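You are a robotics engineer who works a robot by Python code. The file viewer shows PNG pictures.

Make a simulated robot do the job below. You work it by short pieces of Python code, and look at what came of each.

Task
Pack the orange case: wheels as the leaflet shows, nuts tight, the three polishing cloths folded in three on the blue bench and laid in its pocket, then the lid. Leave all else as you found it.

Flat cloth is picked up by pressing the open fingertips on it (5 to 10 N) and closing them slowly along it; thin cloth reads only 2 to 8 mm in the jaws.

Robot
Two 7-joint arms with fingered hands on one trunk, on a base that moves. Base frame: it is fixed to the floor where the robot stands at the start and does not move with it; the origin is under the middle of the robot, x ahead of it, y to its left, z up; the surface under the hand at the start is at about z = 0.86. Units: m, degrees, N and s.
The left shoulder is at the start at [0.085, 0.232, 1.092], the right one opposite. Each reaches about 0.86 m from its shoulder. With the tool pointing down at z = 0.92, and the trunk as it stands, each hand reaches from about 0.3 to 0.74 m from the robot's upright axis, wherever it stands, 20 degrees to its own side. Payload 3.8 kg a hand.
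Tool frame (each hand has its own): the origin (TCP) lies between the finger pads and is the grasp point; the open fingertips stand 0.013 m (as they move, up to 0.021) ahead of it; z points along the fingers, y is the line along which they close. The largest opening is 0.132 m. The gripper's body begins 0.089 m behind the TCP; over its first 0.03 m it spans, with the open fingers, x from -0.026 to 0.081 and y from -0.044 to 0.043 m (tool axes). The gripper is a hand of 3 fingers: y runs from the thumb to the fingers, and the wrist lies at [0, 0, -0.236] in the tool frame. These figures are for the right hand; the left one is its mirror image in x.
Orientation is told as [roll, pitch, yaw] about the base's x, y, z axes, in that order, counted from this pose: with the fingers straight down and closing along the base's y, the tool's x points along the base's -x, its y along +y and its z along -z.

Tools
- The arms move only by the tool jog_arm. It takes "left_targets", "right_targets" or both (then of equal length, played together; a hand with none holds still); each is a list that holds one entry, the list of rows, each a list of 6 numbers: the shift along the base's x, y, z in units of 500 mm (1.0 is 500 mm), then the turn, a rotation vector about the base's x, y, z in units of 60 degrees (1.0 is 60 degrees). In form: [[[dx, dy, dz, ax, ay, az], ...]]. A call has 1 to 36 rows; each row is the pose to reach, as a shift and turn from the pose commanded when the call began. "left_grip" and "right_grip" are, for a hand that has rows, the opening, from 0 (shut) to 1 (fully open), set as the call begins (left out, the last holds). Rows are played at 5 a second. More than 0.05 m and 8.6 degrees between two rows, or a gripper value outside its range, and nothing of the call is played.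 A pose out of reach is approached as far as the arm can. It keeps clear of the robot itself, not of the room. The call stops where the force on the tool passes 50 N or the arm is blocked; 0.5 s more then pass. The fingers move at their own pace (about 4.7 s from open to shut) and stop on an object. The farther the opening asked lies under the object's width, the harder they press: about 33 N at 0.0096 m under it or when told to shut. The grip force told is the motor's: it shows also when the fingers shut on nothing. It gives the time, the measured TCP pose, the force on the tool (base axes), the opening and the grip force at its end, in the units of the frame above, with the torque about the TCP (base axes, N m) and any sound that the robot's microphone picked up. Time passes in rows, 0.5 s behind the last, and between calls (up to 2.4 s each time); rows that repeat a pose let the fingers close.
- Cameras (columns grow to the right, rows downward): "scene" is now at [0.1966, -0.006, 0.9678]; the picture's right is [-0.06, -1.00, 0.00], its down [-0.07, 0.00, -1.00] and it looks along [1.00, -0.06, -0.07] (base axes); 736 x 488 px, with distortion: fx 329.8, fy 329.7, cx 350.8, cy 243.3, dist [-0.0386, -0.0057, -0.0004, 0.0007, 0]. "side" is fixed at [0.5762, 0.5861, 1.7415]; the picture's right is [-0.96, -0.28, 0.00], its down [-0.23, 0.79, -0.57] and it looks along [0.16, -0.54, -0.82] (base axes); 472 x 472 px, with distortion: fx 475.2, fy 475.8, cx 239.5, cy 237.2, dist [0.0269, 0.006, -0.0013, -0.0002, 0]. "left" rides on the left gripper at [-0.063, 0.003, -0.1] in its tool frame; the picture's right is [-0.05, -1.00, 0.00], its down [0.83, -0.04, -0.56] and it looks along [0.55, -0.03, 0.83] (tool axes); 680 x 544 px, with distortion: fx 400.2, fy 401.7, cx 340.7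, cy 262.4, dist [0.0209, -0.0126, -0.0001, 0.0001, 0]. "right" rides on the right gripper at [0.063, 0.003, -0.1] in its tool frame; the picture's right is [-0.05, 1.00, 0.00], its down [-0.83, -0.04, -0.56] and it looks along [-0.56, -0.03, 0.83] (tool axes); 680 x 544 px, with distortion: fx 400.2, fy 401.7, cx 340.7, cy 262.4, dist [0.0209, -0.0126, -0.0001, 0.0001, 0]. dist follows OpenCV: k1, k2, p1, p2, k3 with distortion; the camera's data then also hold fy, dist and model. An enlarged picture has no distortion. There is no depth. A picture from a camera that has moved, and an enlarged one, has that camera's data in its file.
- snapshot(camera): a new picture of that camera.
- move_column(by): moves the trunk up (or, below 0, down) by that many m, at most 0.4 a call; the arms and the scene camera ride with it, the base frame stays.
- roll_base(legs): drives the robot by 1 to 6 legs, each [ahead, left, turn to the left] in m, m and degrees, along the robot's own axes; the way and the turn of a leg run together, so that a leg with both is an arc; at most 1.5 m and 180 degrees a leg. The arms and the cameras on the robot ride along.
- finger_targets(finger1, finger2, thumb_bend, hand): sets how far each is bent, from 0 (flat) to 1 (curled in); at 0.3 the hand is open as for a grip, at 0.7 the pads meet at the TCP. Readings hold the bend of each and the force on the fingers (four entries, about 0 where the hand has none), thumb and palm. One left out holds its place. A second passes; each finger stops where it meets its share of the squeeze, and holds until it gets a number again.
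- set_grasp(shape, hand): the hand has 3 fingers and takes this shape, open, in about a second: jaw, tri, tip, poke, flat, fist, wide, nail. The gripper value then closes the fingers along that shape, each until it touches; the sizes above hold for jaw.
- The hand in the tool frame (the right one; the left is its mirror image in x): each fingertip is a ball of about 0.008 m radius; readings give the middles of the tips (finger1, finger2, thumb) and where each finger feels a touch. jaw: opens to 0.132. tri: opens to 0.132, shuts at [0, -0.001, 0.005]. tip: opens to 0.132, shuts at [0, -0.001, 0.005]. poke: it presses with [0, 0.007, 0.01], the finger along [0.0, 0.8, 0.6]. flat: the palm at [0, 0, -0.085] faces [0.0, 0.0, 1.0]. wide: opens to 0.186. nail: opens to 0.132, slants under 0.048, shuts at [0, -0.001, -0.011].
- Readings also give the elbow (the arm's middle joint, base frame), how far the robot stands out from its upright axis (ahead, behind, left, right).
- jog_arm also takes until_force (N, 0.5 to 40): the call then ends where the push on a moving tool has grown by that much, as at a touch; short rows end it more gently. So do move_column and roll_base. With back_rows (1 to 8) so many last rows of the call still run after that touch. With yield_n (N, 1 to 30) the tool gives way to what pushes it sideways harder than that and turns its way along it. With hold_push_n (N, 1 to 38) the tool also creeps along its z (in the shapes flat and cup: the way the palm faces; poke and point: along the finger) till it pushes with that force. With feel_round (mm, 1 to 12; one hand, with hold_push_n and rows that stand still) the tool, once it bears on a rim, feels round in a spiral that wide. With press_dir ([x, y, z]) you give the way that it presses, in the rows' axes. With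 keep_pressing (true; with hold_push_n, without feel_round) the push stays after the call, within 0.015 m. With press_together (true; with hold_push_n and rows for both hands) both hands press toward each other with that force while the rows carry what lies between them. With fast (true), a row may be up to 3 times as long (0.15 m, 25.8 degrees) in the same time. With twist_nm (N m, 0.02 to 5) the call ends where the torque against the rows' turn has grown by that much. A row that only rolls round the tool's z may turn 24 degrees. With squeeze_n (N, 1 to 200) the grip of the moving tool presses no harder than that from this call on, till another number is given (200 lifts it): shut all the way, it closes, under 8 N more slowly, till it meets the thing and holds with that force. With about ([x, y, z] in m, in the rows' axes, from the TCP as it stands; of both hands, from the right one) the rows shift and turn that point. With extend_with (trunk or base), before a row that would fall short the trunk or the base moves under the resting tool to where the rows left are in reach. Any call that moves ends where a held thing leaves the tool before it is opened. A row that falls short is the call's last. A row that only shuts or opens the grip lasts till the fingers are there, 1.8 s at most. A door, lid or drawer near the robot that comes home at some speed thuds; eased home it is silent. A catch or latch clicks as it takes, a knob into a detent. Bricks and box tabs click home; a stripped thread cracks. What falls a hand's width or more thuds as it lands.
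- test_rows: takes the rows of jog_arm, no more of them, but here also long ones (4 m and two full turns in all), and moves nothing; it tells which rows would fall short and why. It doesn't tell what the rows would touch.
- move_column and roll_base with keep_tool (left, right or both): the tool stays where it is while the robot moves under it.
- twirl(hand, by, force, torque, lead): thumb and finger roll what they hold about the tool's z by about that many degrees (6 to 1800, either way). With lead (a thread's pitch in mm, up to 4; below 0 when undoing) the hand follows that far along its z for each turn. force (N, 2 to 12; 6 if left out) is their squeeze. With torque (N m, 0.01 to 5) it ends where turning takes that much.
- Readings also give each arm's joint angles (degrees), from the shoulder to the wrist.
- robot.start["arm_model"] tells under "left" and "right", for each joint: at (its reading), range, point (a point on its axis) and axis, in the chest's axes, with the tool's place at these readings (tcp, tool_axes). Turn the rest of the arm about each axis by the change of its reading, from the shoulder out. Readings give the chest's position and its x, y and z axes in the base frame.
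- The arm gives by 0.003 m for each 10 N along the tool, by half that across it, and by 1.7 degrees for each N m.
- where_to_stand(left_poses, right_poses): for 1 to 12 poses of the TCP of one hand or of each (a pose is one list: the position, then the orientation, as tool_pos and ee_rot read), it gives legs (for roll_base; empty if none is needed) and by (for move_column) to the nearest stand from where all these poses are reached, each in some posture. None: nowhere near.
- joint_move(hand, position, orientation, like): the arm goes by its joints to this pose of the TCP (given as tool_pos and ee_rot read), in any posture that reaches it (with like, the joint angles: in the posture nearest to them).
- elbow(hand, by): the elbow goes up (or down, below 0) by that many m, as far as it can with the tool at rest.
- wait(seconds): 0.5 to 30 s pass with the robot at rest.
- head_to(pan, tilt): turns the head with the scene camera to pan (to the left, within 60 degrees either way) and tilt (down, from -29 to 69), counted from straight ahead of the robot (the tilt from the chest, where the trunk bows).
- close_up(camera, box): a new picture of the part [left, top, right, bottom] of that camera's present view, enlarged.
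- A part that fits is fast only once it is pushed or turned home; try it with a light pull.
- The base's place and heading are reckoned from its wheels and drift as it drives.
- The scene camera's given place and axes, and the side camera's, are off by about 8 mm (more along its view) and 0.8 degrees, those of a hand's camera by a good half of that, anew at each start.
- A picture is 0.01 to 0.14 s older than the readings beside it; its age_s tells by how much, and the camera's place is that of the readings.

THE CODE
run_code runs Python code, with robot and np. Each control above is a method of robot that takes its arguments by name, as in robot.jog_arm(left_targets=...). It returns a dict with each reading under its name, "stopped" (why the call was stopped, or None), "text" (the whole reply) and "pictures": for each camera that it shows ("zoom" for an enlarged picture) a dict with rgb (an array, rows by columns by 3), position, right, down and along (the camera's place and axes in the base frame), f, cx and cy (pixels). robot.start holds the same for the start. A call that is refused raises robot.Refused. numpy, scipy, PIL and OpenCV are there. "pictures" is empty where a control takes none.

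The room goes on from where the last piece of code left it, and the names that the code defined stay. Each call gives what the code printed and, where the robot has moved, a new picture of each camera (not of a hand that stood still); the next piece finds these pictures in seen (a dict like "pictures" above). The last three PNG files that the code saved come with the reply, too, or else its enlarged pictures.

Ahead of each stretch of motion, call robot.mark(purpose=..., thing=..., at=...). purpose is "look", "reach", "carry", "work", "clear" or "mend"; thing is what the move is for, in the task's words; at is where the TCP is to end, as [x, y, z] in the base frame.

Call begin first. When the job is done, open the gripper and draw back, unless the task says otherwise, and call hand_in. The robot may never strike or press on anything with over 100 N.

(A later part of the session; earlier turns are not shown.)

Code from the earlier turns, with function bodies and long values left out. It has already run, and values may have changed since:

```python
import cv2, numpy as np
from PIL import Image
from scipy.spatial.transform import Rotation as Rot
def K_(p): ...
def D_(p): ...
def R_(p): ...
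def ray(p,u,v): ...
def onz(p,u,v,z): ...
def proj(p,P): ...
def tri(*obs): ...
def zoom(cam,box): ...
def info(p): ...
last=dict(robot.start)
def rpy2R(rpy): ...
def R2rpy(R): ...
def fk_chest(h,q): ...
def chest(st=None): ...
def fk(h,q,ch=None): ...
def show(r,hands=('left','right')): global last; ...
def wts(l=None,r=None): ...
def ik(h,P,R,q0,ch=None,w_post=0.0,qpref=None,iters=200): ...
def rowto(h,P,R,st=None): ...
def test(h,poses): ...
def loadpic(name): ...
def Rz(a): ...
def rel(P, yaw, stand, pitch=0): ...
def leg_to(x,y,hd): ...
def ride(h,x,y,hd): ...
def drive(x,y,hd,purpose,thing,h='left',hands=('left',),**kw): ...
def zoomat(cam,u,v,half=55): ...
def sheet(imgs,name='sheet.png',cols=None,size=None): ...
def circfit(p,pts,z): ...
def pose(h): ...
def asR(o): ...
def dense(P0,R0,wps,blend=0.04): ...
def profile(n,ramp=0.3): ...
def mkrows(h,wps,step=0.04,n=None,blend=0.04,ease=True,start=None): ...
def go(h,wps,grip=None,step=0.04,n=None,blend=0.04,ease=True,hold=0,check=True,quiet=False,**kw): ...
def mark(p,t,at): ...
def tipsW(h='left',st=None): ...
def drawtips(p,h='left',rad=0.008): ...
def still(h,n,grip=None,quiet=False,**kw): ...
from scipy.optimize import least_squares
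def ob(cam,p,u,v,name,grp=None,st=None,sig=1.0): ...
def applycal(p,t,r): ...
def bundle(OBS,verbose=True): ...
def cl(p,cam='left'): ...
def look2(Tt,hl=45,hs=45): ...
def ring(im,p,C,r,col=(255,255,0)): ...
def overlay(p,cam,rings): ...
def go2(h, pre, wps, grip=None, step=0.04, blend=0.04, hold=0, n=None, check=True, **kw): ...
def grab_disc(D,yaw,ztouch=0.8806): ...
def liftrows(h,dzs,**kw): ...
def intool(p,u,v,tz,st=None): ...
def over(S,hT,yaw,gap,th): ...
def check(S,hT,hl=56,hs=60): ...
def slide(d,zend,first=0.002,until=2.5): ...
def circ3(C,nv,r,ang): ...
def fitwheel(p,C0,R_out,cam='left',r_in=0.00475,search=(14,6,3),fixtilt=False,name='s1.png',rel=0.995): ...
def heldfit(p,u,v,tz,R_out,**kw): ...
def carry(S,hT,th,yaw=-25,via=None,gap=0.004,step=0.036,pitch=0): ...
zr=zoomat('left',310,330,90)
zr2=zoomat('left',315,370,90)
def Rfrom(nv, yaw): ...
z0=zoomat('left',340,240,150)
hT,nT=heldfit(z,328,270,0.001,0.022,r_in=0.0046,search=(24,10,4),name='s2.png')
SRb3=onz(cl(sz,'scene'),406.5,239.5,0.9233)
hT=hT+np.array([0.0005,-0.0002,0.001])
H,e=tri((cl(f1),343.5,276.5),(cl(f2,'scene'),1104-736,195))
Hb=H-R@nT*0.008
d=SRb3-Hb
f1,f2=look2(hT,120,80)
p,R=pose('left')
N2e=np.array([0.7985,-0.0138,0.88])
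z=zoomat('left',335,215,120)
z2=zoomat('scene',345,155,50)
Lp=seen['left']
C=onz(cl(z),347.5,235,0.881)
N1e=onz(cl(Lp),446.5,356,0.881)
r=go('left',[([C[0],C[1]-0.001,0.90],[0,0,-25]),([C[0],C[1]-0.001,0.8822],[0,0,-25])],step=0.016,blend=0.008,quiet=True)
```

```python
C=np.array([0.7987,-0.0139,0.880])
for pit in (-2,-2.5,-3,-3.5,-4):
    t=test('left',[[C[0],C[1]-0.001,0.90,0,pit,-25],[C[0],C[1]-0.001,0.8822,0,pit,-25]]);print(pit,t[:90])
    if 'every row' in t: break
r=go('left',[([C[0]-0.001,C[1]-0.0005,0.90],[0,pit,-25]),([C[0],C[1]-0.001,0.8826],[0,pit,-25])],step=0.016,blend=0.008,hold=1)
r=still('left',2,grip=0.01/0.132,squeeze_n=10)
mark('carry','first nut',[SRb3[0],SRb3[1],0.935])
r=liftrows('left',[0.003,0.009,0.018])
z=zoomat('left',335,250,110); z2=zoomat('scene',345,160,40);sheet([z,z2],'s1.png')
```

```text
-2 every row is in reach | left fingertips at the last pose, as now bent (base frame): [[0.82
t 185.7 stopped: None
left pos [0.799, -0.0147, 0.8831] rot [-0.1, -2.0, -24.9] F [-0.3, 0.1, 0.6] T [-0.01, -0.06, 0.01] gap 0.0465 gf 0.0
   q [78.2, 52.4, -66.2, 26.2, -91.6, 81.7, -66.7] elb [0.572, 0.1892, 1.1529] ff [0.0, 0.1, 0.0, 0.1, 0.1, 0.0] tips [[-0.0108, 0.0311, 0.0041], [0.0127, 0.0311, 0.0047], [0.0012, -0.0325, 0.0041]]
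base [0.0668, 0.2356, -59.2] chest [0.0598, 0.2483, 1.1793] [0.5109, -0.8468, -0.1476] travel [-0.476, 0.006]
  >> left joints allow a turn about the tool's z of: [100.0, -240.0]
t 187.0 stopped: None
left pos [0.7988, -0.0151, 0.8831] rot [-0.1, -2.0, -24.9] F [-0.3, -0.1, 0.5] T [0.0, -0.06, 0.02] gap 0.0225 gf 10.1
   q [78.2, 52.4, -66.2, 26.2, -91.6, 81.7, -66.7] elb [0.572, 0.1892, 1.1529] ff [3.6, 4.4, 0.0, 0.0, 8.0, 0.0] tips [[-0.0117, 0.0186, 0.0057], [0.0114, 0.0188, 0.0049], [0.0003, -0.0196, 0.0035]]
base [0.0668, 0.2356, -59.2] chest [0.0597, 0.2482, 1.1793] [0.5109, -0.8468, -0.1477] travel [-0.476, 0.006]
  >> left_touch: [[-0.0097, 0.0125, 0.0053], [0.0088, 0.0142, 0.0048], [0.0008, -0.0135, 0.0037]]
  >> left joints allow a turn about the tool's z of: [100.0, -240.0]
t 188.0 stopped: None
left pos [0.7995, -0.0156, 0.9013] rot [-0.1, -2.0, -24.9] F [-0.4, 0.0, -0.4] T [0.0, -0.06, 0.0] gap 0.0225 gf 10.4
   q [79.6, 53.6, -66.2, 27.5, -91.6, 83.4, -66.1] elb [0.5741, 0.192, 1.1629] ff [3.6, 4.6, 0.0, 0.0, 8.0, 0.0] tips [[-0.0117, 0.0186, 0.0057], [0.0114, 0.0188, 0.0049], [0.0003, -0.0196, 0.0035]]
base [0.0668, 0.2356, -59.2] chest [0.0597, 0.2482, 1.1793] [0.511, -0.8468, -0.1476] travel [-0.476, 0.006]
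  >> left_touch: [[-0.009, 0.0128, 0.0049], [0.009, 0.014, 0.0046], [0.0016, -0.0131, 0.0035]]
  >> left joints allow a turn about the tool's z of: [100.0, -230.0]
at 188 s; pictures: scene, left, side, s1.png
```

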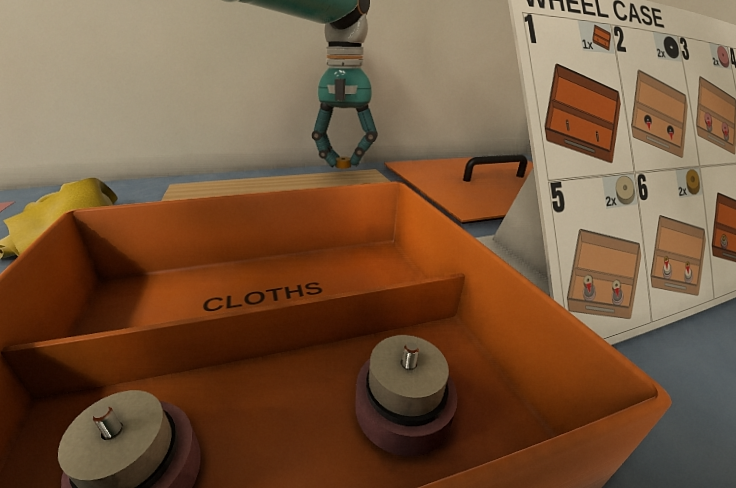

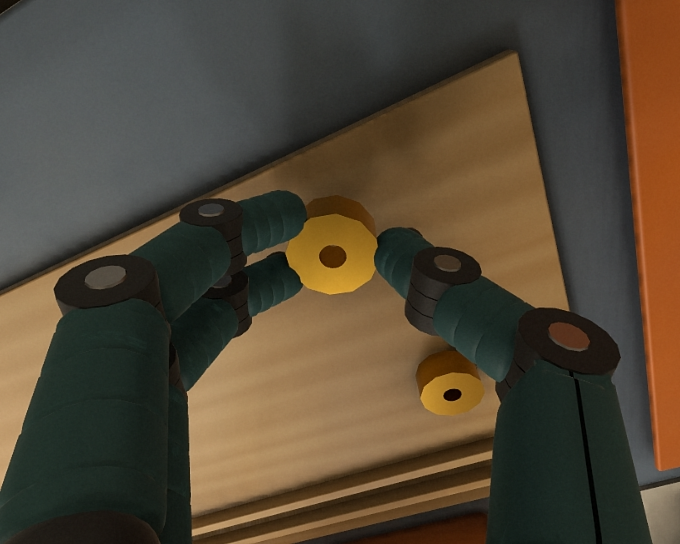

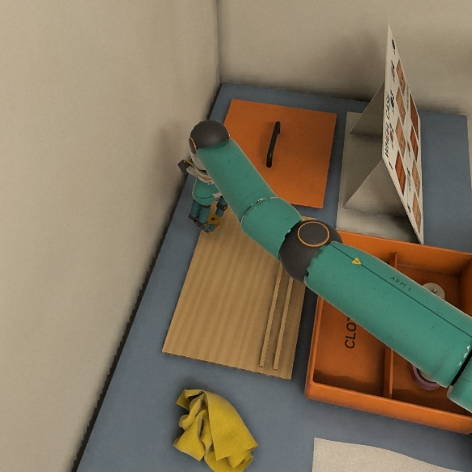

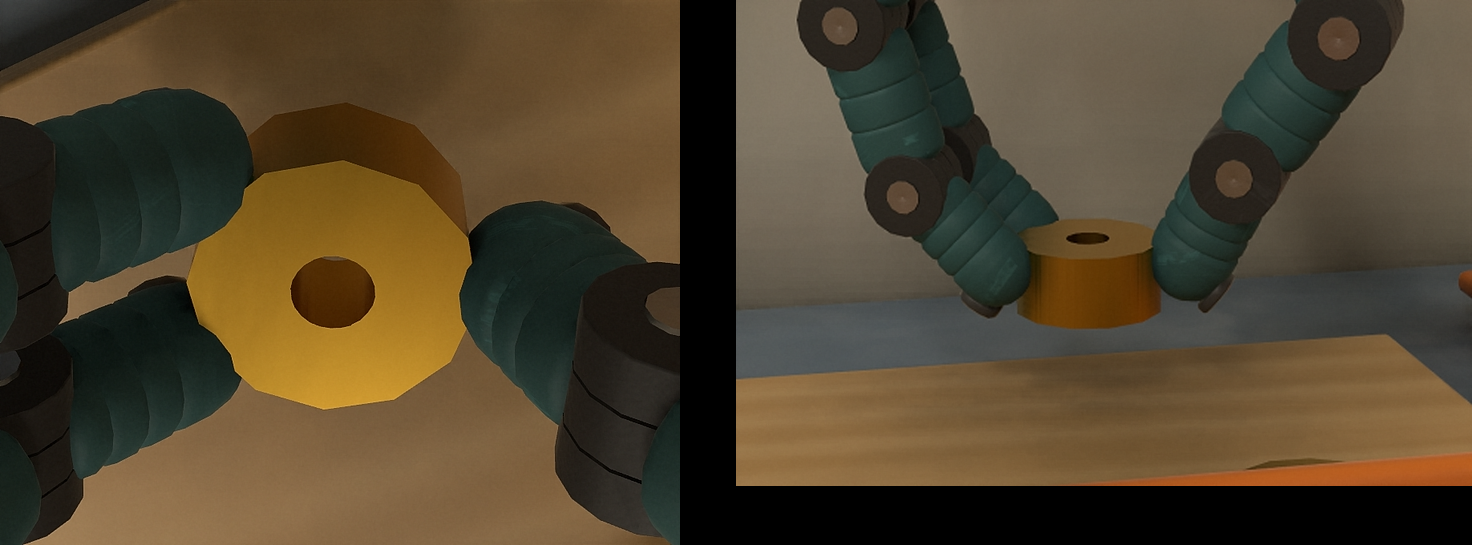

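```python
def nutfit(p,top,bot,hole,cam='left'):
    q=cl(p,cam);P,R=pose('left')
    def model(x):
        Rn=Rot.from_rotvec([x[3],x[4],0]).as_matrix()
        f=lambda k,dz: x[:3]+Rn@np.array([0.015*np.cos(x[5]-k*np.pi/6),0.015*np.sin(x[5]-k*np.pi/6),dz])
        return [f(k,0) for k,_,_ in top]+[f(k,-x[6]) for k,_,_ in bot]+[x[:3]],Rn
    uv=np.array([(u,v) for _,u,v in top+bot]+[hole],float)
    C0=P+R@intool(p,hole[0],hole[1],0.001);c0=onz(q,top[0][1],top[0][2],C0[2])-C0
    s=least_squares(lambda x:(proj(q,np.array(model(x)[0]))-uv).ravel(),np.r_[C0,0,0,np.arctan2(c0[1],c0[0])+top[0][0]*np.pi/6,0.014],x_scale=[.001]*3+[.02]*3+[.001])
    nv=model(s.x)[1][:,2];print('C',s.x[:3],'n',nv,'h',s.x[6],'rms',np.sqrt(np.mean(s.fun**2)))
    return R.T@(s.x[:3]-P),R.T@nv,s.x[6]
hT,nT,hN=nutfit(z,[(0,343,160),(1,419,184),(2,468,231),(4,450,364),(5,395,400),(6,325,409),(7,256,391),(9,187,282),(11,271,173)],[(0,346,103),(1,416,126),(2,461,173),(11,274,115)],(333,292))
print(hT,nT)
```

```text
C [ 0.7987 -0.0141  0.9   ] n [0.0044 0.01   0.9999] h 0.014447029572996732 rms 1.7933939757907753
[0.0014 0.001  0.0013] [-0.0347  0.0092 -0.9994]
at 188 s; pictures: none, as the robot has not moved
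```

```python
d=carry(SRb3,hT,0.014,via=[([0.62,0.05,0.988],None)],gap=0.003,pitch=-2)
f1,f2=check(SRb3,hT,70,60);print(last['left_joint angles'])
```

```text
stopped None [0.3243, 0.0576, 0.9416]
T [0.3248 0.0571 0.9416] resid [ 0.0005 -0.0006 -0.017 ]
hole [0.3235 0.0591 0.9403] stud [0.3241 0.0585 0.9233] px [[343.0, 275.0], [350.0, 146.0]] [[366.0, 196.0], [348.0, 331.0]]
[80.3, 56.5, -66.8, 138.3, -94.3, 92.2, 41.8]
at 193 s; pictures: scene, left, side, s1.png
```

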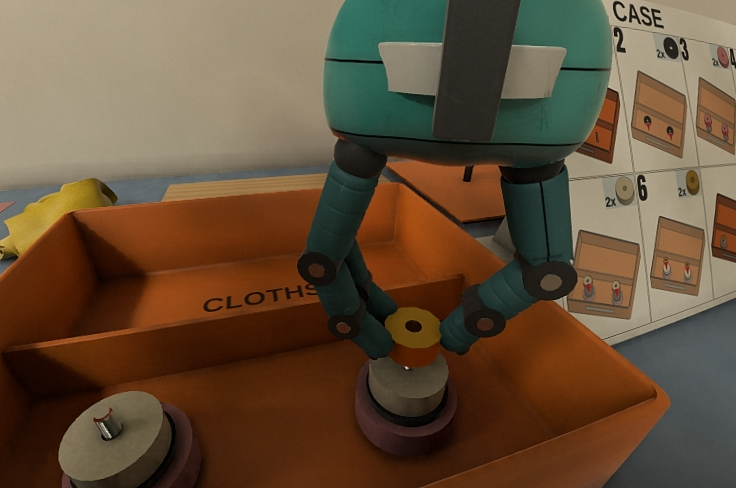

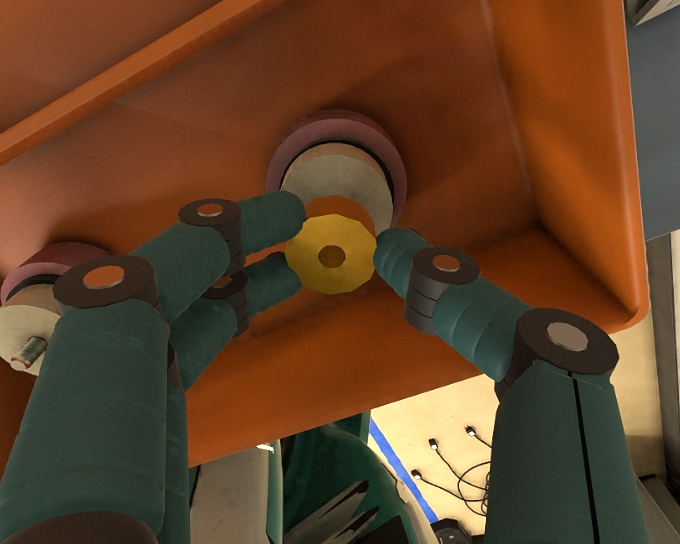

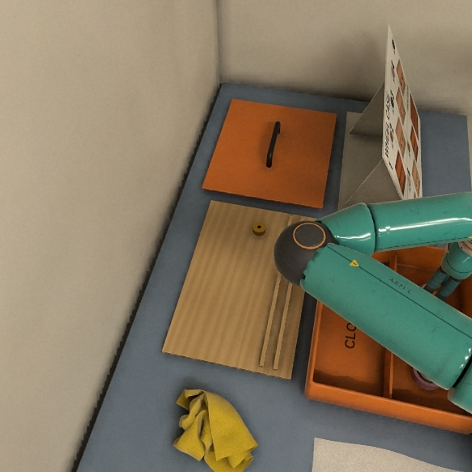

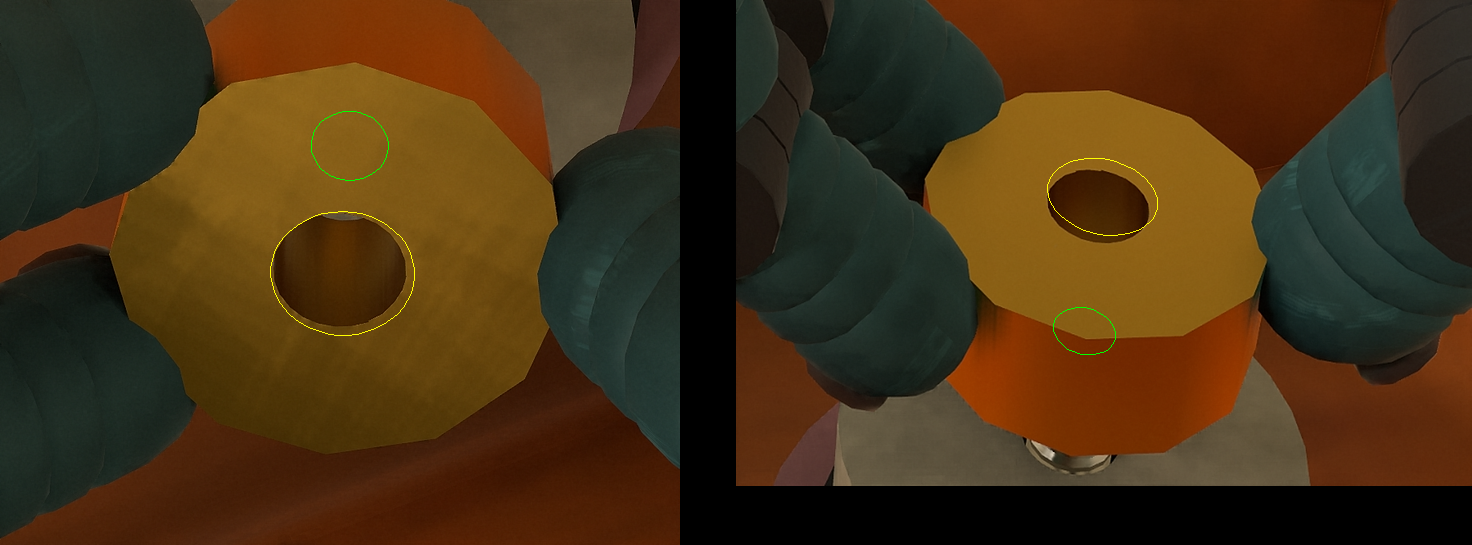

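```python
H,e=tri((cl(f1),340,270),(cl(f2,'scene'),1098-736,206));p,R=pose('left');d=SRb3-H;print(H,e,d)
hT=R.T@(H-p);print(hT)
rows=[[d[0]/0.5,d[1]/0.5,-x/0.5,0,0,0] for x in [0.001,0.003,0.005,0.007,0.009,0.011,0.013,0.015,0.017]]
r=robot.jog_arm(left_targets=[[[float(v) for v in w] for w in rows]],until_force=3);show(r,('left',))
f1,f2=check(SRb3,hT,90,60)
```

```text
[0.3234 0.0594 0.9393] [0.0, 0.0] [ 0.0007 -0.0009 -0.016 ]
[0.0016 0.0012 0.0023]
t 194.9 stopped: stopped in row 9 (left hand): the force on the tool changed by as much as was asked; the commanded pose now lies on the row's line, as far along as the tool got
left pos [0.3252, 0.0567, 0.9293] rot [0.0, -1.7, -25.3] F [-0.8, 0.2, 1.4] T [0.04, -0.09, 0.01] gap 0.0225 gf 10.2
   q [78.9, 56.1, -68.0, 137.9, -96.6, 91.6, 41.3] elb [0.5799, 0.2052, 1.166] ff [3.4, 5.6, 0.0, 0.0, 8.5, 0.0] tips [[-0.0125, 0.0175, 0.0052], [0.0114, 0.0188, 0.0049], [0.0, -0.0201, 0.0039]]
base [0.0668, 0.2356, -59.2] chest [0.0594, 0.2486, 1.1796] [0.5111, -0.8471, -0.1454] travel [-0.477, 0.005]
  >> left_touch: [[-0.0096, 0.0132, 0.0051], [0.0092, 0.0129, 0.005], [0.0011, -0.0128, 0.0034]]
  >> left joints allow a turn about the tool's z of: [210.0, -130.0]
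  >> stopped in row 9 (left hand): the force on the tool changed by as much as was asked; the commanded pose now lies on the row's line, as far along as the tool got
hole [0.3243 0.0585 0.927 ] stud [0.3241 0.0585 0.9233] px [[341.0, 274.0], [343.0, 255.0]] [[370.0, 196.0], [366.0, 228.0]]
at 195 s; pictures: scene, left, side, s1.png
```

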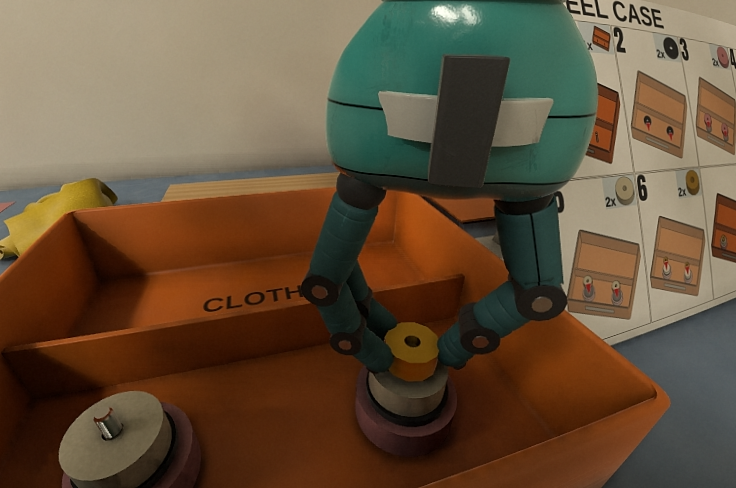

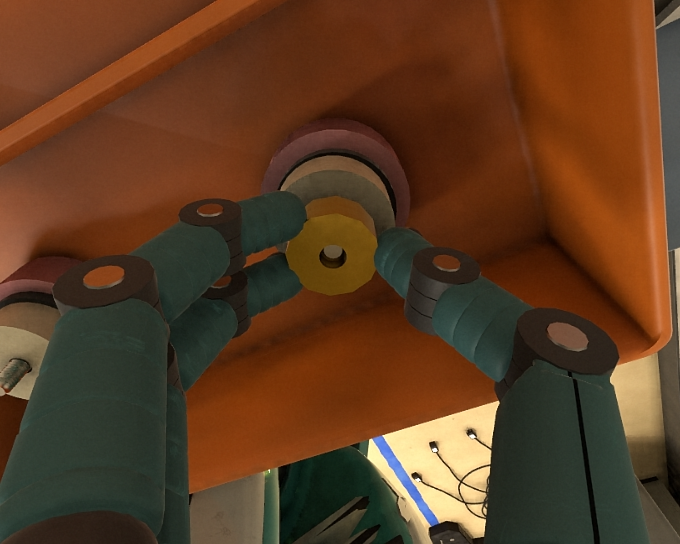

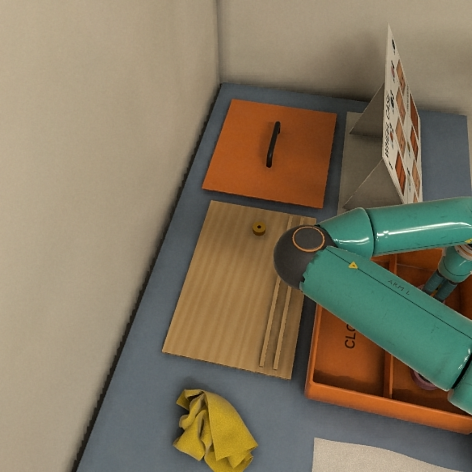

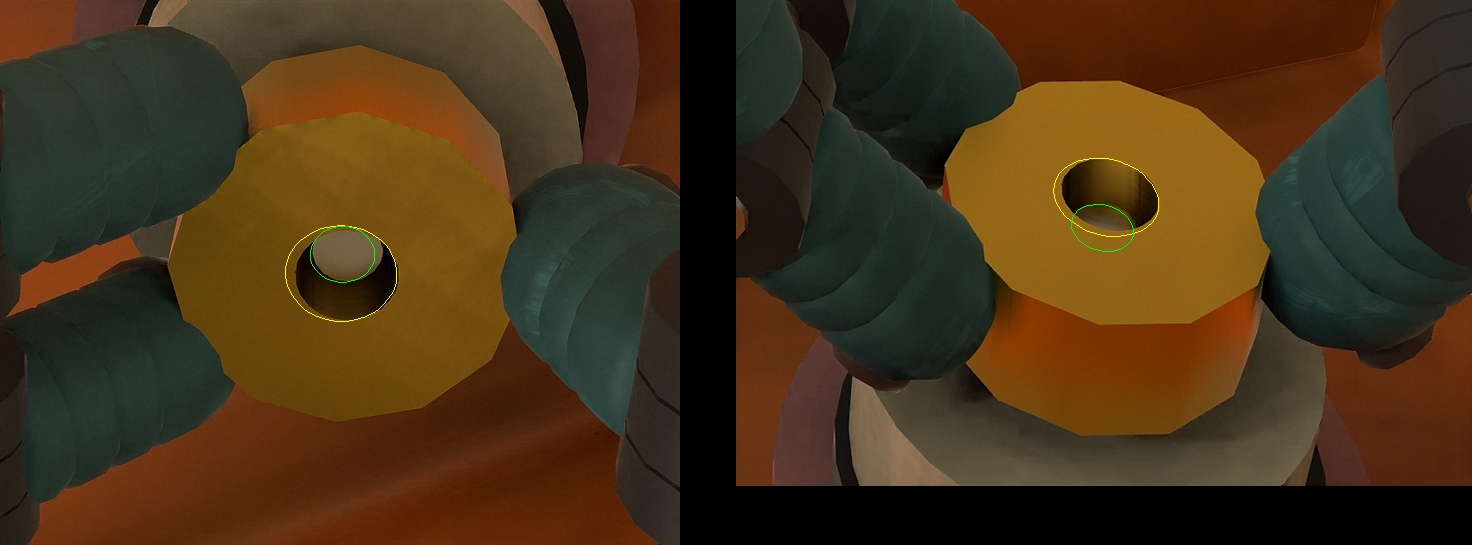

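```python
p,R=pose('left')
mark('work','first nut',[p[0],p[1],p[2]-0.004])
r=robot.twirl(hand='left',by=360,force=6,torque=0.15,lead=1.25);show(r,('left',))
f1,f2=check(SRb3,hT,90,60)
```

```text
t 210.2 stopped: None
left pos [0.3251, 0.0591, 0.9275] rot [-0.1, 1.8, 154.9] F [-0.5, 0.0, 0.4] T [0.0, -0.08, 0.01] gap 0.0307 gf 0.1
   q [77.0, 55.6, -66.2, 138.4, -97.3, 93.4, -138.2] elb [0.5802, 0.2059, 1.156] ff [0.2, 0.0, 0.0, 0.0, 0.1, 0.0] tips [[-0.012, 0.0241, 0.0061], [0.0118, 0.0247, 0.0056], [0.0004, -0.026, 0.0061]]
base [0.0668, 0.2356, -59.2] chest [0.0596, 0.2483, 1.1794] [0.511, -0.8469, -0.1471] travel [-0.477, 0.005]
  >> fingers rolled: 360.0
  >> strokes: 3
hole [0.3261 0.0573 0.9253] stud [0.3241 0.0585 0.9233] px [[342.0, 274.0], [346.0, 238.0]] [[366.0, 195.0], [360.0, 230.0]]
at 210 s; pictures: scene, left, side, s1.png
```

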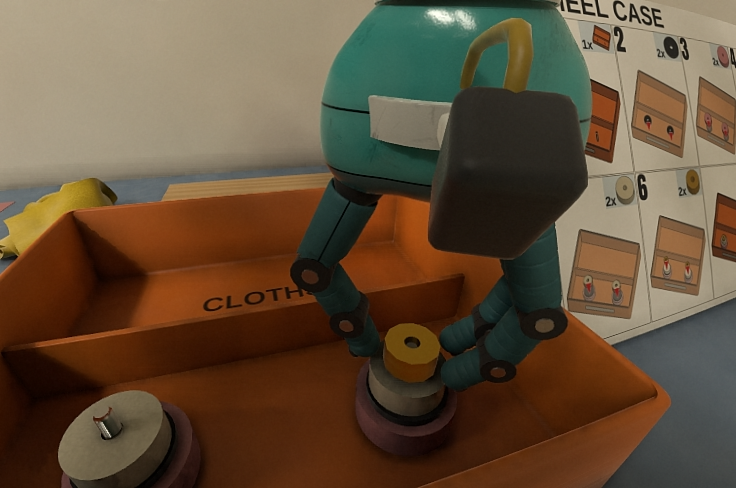

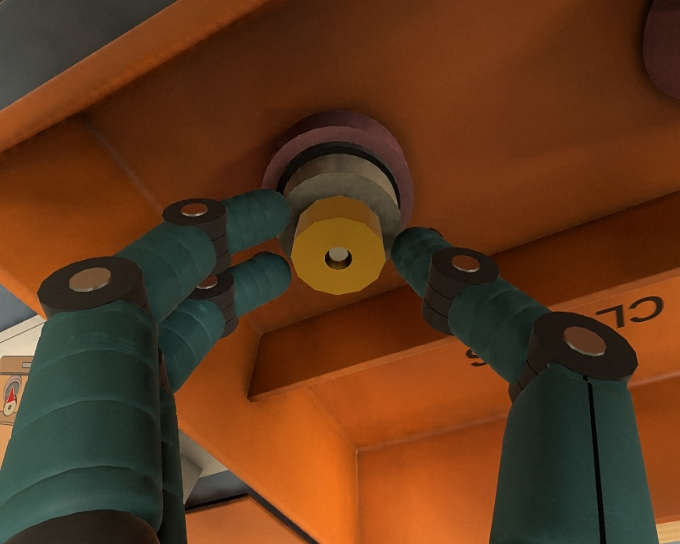

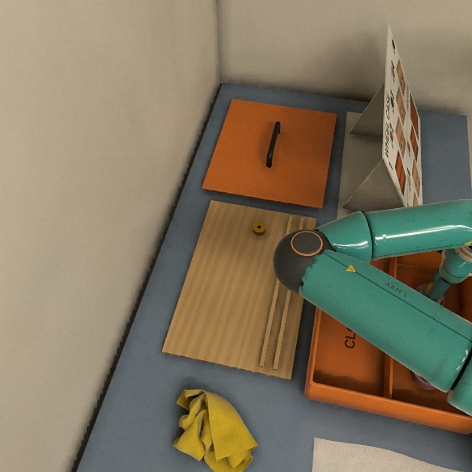

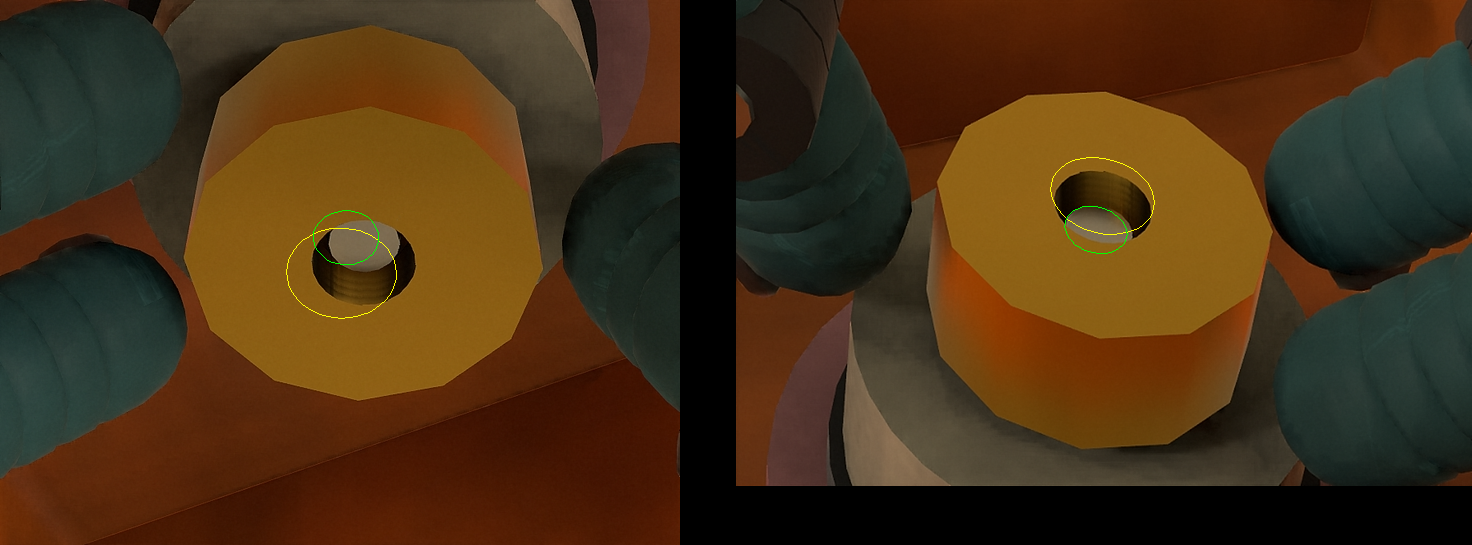

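```python
r=robot.twirl(hand='left',by=1000,force=6,torque=0.15,lead=1.0);show(r,('left',))
f1,f2=check(SRb3,hT,90,60)
```

```text
t 273.8 stopped: the twist at the wrist rose to the torque asked for
left pos [0.3265, 0.0559, 0.9249] rot [0.8, -2.2, -53.6] F [-0.5, 0.0, 0.3] T [-0.02, -0.07, 0.0] gap 0.0285 gf 0.2
   q [66.4, 50.4, -55.0, 137.8, -101.2, 104.0, 11.0] elb [0.57, 0.2098, 1.1001] ff [0.0, 0.0, 0.0, 0.1, 0.0, 0.0] tips [[-0.0124, 0.0218, 0.0051], [0.0118, 0.0213, 0.0051], [-0.0001, -0.0244, 0.0038]]
base [0.0668, 0.2356, -59.2] chest [0.0596, 0.2483, 1.1794] [0.511, -0.8469, -0.1471] travel [-0.476, 0.005]
  >> fingers rolled: 765.0
  >> strokes: 9
  >> stopped: the twist at the wrist rose to the torque asked for
hole [0.3266 0.0579 0.9226] stud [0.3241 0.0585 0.9233] px [[344.0, 275.0], [362.0, 300.0]] [[367.0, 195.0], [372.0, 212.0]]
at 274 s; pictures: scene, left, side, s1.png
```

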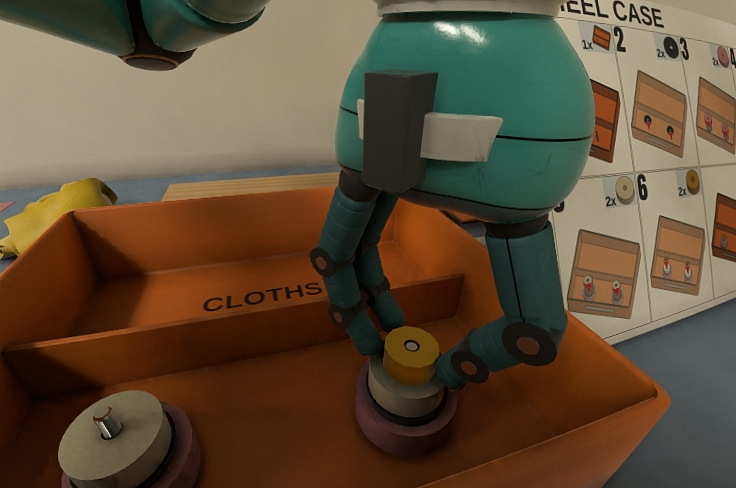

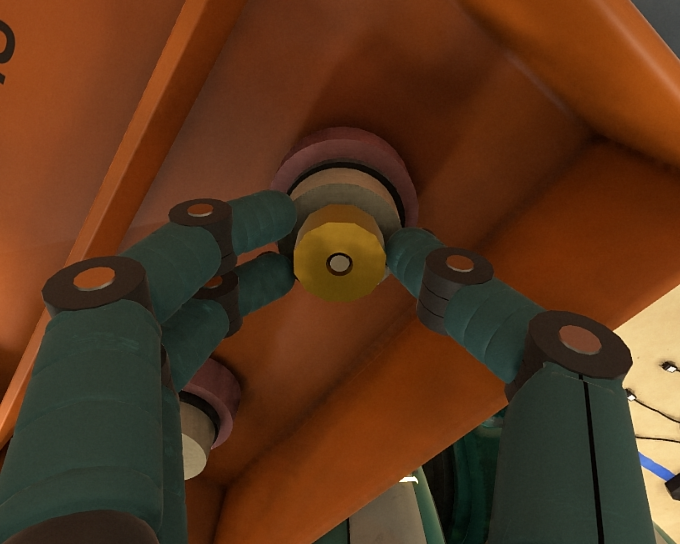

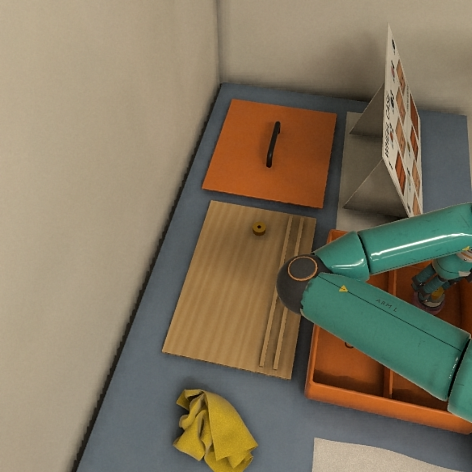

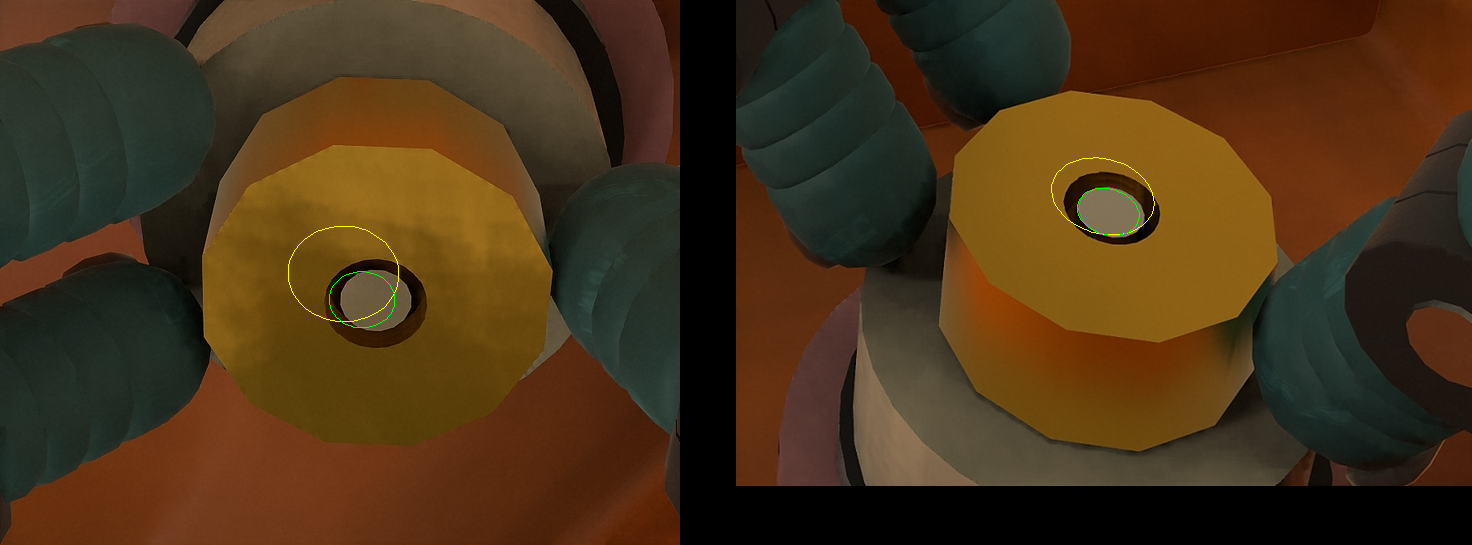

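```python
H,e=tri((cl(f1),376,303),(cl(f2,'scene'),1112-736,207));p,R=pose('left');print(H,e,R.T@(H-p))
Hh=onz(cl(f1),376,303,0.9238);print(Hh)
yaw=last['left_ee_rot'][2];Rl=rpy2R([0,0,yaw])
T=Hh-Rl@np.array([0,0.001,0.002])
r=go('left',[(T,Rl)],n=3,quiet=True)
r=still('left',2,grip=0,squeeze_n=28)
g0=zoomat('scene',410,350,45)
def turn(deg,n,twist,h='left'):
    rows=[[0,0,0,0,0,float(-deg*(k+1)/n/60)] for k in range(n)]
    r=robot.jog_arm(**{h+'_targets':[rows]},twist_nm=twist);show(r,(h,));return r
r=turn(24,12,0.3)
g1=zoomat('scene',410,350,45);sheet([g0,g1],'s1.png')
```

```text
[0.3235 0.058  0.9241] [0.0005, 0.0005] [ 0.0035 -0.0011  0.0007]
[0.3232 0.0578 0.9238]
stopped None [0.3221, 0.0571, 0.9258]
t 276.0 stopped: None
left pos [0.3219, 0.0574, 0.925] rot [-0.2, -0.2, -54.1] F [-0.5, 1.1, 0.4] T [-0.03, -0.08, -0.1] gap 0.0215 gf 28.1
   q [68.6, 52.2, -57.4, 137.2, -98.7, 99.9, 10.3] elb [0.5749, 0.211, 1.114] ff [14.0, 11.9, 0.1, 0.1, 25.3, 0.0] tips [[-0.012, 0.0195, 0.0045], [0.0123, 0.0177, 0.0055], [0.0004, -0.0181, 0.0035]]
base [0.0668, 0.2356, -59.2] chest [0.0596, 0.2485, 1.1795] [0.5111, -0.847, -0.1461] travel [-0.476, 0.005]
  >> left_touch: [[-0.0103, 0.0142, 0.0053], [0.0103, 0.012, 0.005], [-0.0015, -0.012, 0.004]]
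  >> left joints allow a turn about the tool's z of: [180.0, -160.0]
t 279.9 stopped: stopped in row 9 (left hand): the torque grew by the amount asked; the commanded pose is now the measured one
left pos [0.3223, 0.0595, 0.9248] rot [0.2, 0.4, -68.9] F [-0.7, 3.3, 0.4] T [-0.03, -0.09, 0.23] gap 0.021 gf 28.0
   q [69.3, 52.5, -58.1, 137.0, -97.9, 99.5, -4.4] elb [0.575, 0.2108, 1.117] ff [15.1, 12.6, 0.0, 0.0, 24.1, 0.0] tips [[-0.012, 0.0198, 0.0047], [0.0121, 0.0157, 0.0042], [0.0003, -0.0175, 0.0031]]
base [0.0668, 0.2355, -59.2] chest [0.0595, 0.2484, 1.1796] [0.5111, -0.8471, -0.1458] travel [-0.477, 0.005]
  >> left_touch: [[-0.0104, 0.0152, 0.0048], [0.0092, 0.0105, 0.0048], [-0.0013, -0.0113, 0.0033]]
  >> left joints allow a turn about the tool's z of: [160.0, -180.0]
  >> stopped in row 9 (left hand): the torque grew by the amount asked; the commanded pose is now the measured one
at 280 s; pictures: scene, left, side, s1.png
```

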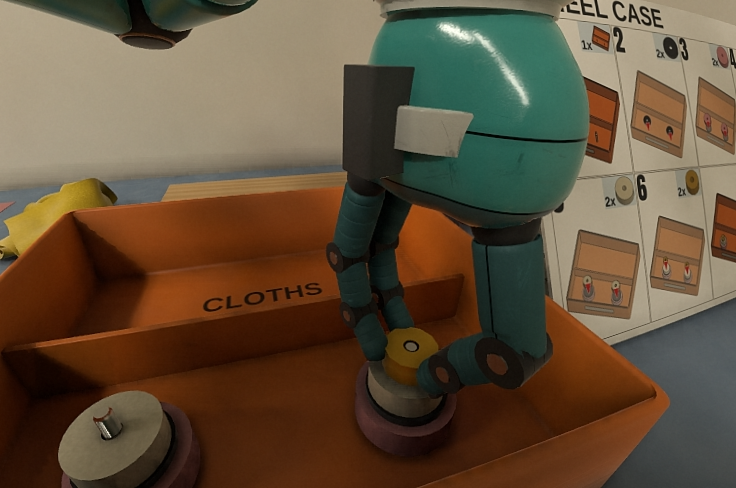

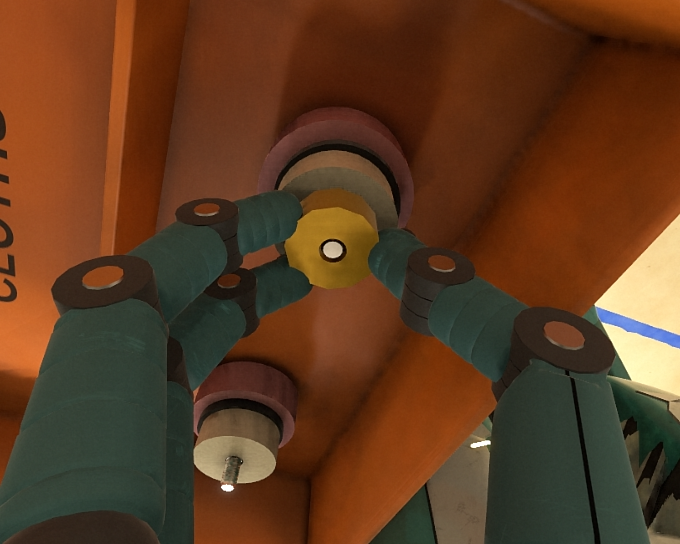

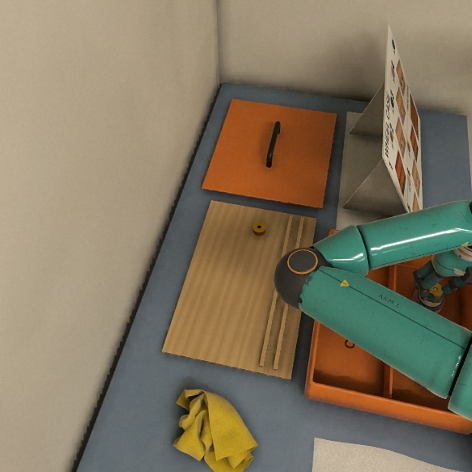

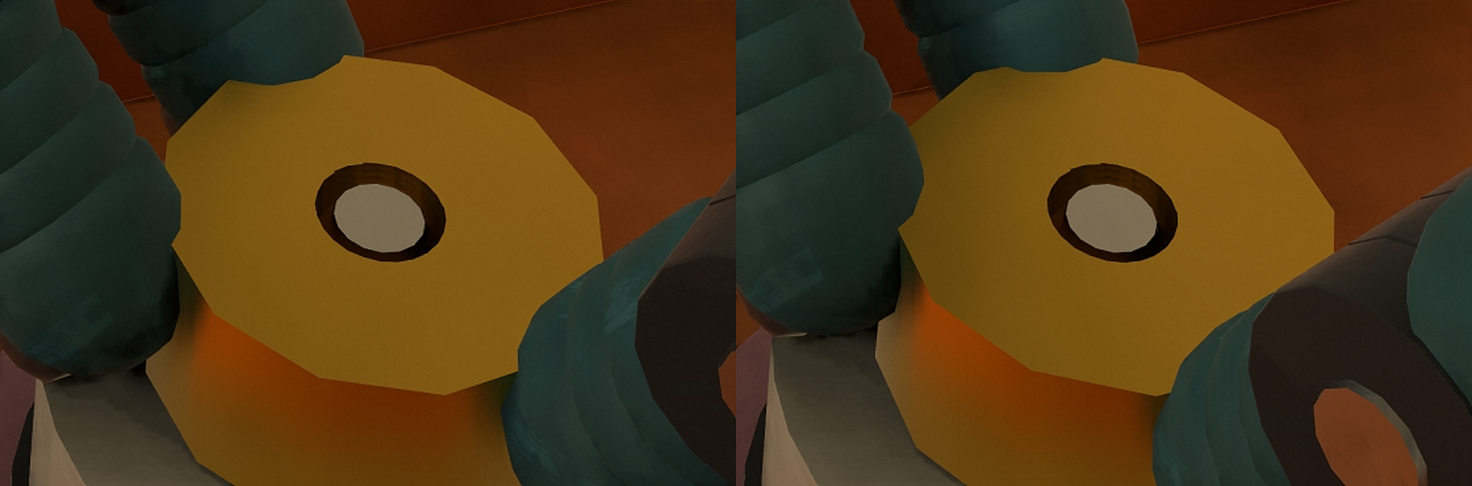

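```python
r=turn(20,10,0.2)
g2=zoomat('scene',410,350,45);sheet([g1,g2],'s1.png')
```

```text
t 284.5 stopped: None
left pos [0.3224, 0.0607, 0.9246] rot [0.0, 0.6, -88.4] F [-0.1, 5.6, 0.2] T [0.0, -0.09, 0.42] gap 0.021 gf 28.1
   q [70.0, 52.9, -59.0, 137.1, -97.6, 98.8, -23.7] elb [0.5761, 0.211, 1.1211] ff [14.4, 21.9, 0.0, 0.0, 25.5, 0.0] tips [[-0.012, 0.0198, 0.0047], [0.0121, 0.0138, 0.0035], [0.0003, -0.0175, 0.0031]]
base [0.0668, 0.2356, -59.2] chest [0.0597, 0.2488, 1.1795] [0.5111, -0.847, -0.1461] travel [-0.477, 0.005]
  >> left_touch: [[-0.0083, 0.0169, 0.0043], [0.0079, 0.0119, 0.0043], [0.0003, -0.0101, 0.004]]
  >> left joints allow a turn about the tool's z of: [140.0, -200.0]
at 285 s; pictures: scene, left, side, s1.png
```

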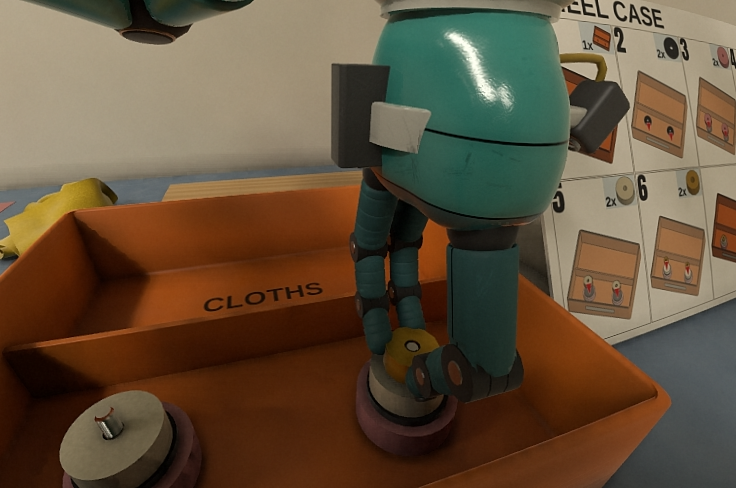

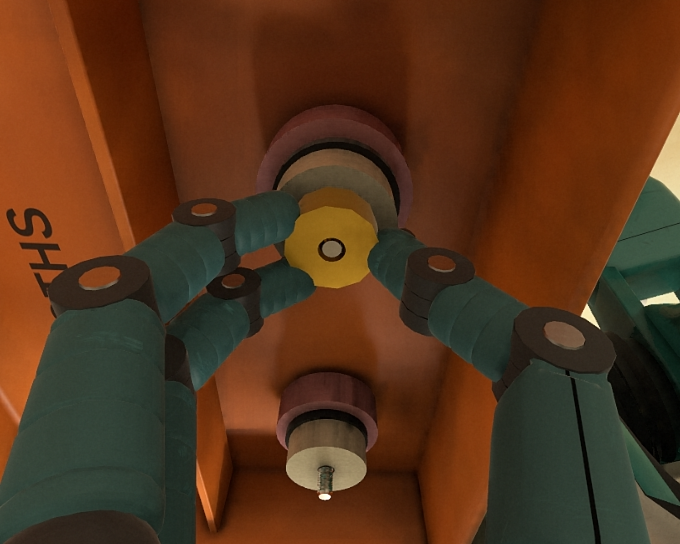

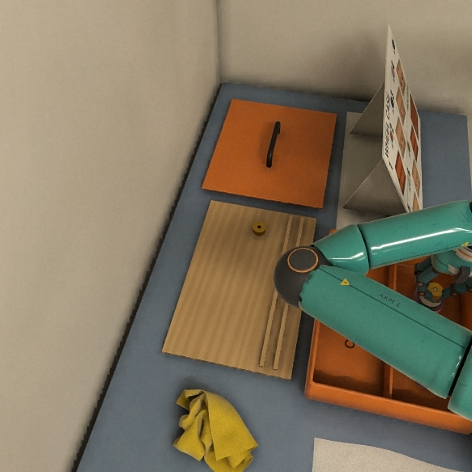

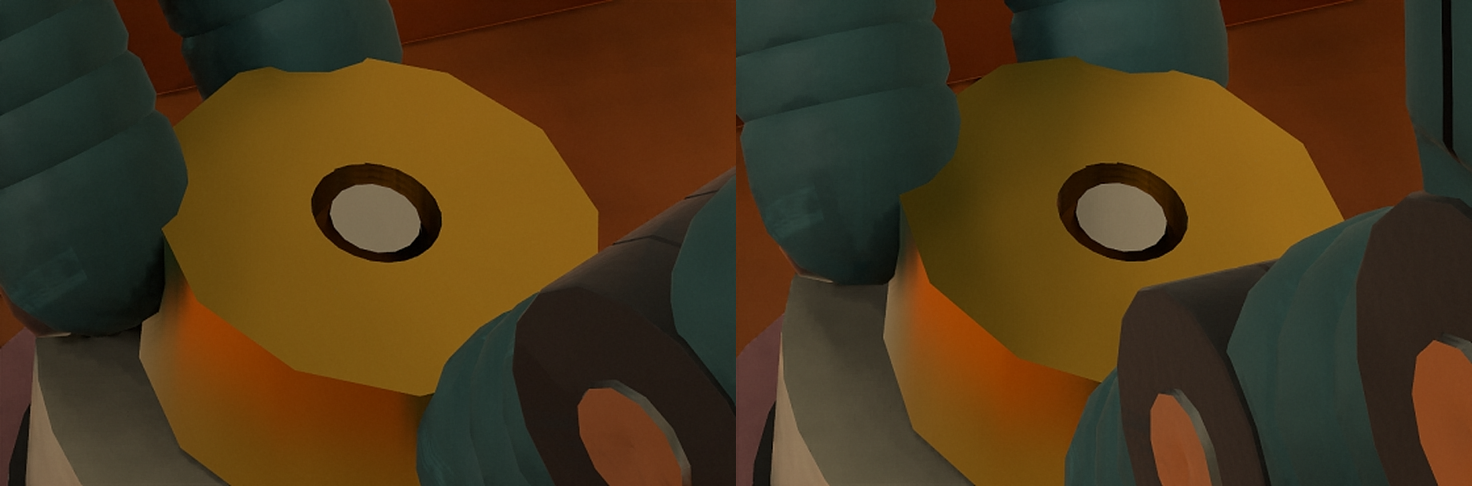

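```python
rows=[[0,0.0012/0.5*min(1,(k+1)/3),-0.0025/0.5*min(1,(k+1)/3),0,0,float(-2*(k+1)/60)] for k in range(10)]
r=robot.jog_arm(left_targets=[rows],twist_nm=0.18,squeeze_n=36,left_grip=0);show(r,('left',))
g3=zoomat('scene',410,350,45);sheet([g2,g3],'s1.png')
```

```text
t 286.6 stopped: stopped in row 8 (left hand): the torque grew by the amount asked; the commanded pose is now the measured one
left pos [0.3228, 0.0617, 0.924] rot [0.4, 0.9, -100.3] F [0.1, 3.3, 0.7] T [0.01, -0.1, 0.47] gap 0.021 gf 33.1
   q [70.7, 53.0, -59.8, 137.2, -97.5, 98.7, -35.2] elb [0.5761, 0.2089, 1.1241] ff [18.3, 24.9, 0.1, 0.1, 31.5, 0.0] tips [[-0.0122, 0.0195, 0.0041], [0.0121, 0.0138, 0.0035], [0.0003, -0.0175, 0.0031]]
base [0.0668, 0.2355, -59.2] chest [0.0595, 0.2485, 1.1795] [0.511, -0.847, -0.1463] travel [-0.477, 0.005]
  >> left_touch: [[-0.0085, 0.0156, 0.0044], [0.008, 0.011, 0.0053], [0.0006, -0.0121, 0.0029]]
  >> left joints allow a turn about the tool's z of: [130.0, -210.0]
  >> stopped in row 8 (left hand): the torque grew by the amount asked; the commanded pose is now the measured one
at 287 s; pictures: scene, left, side, s1.png
```

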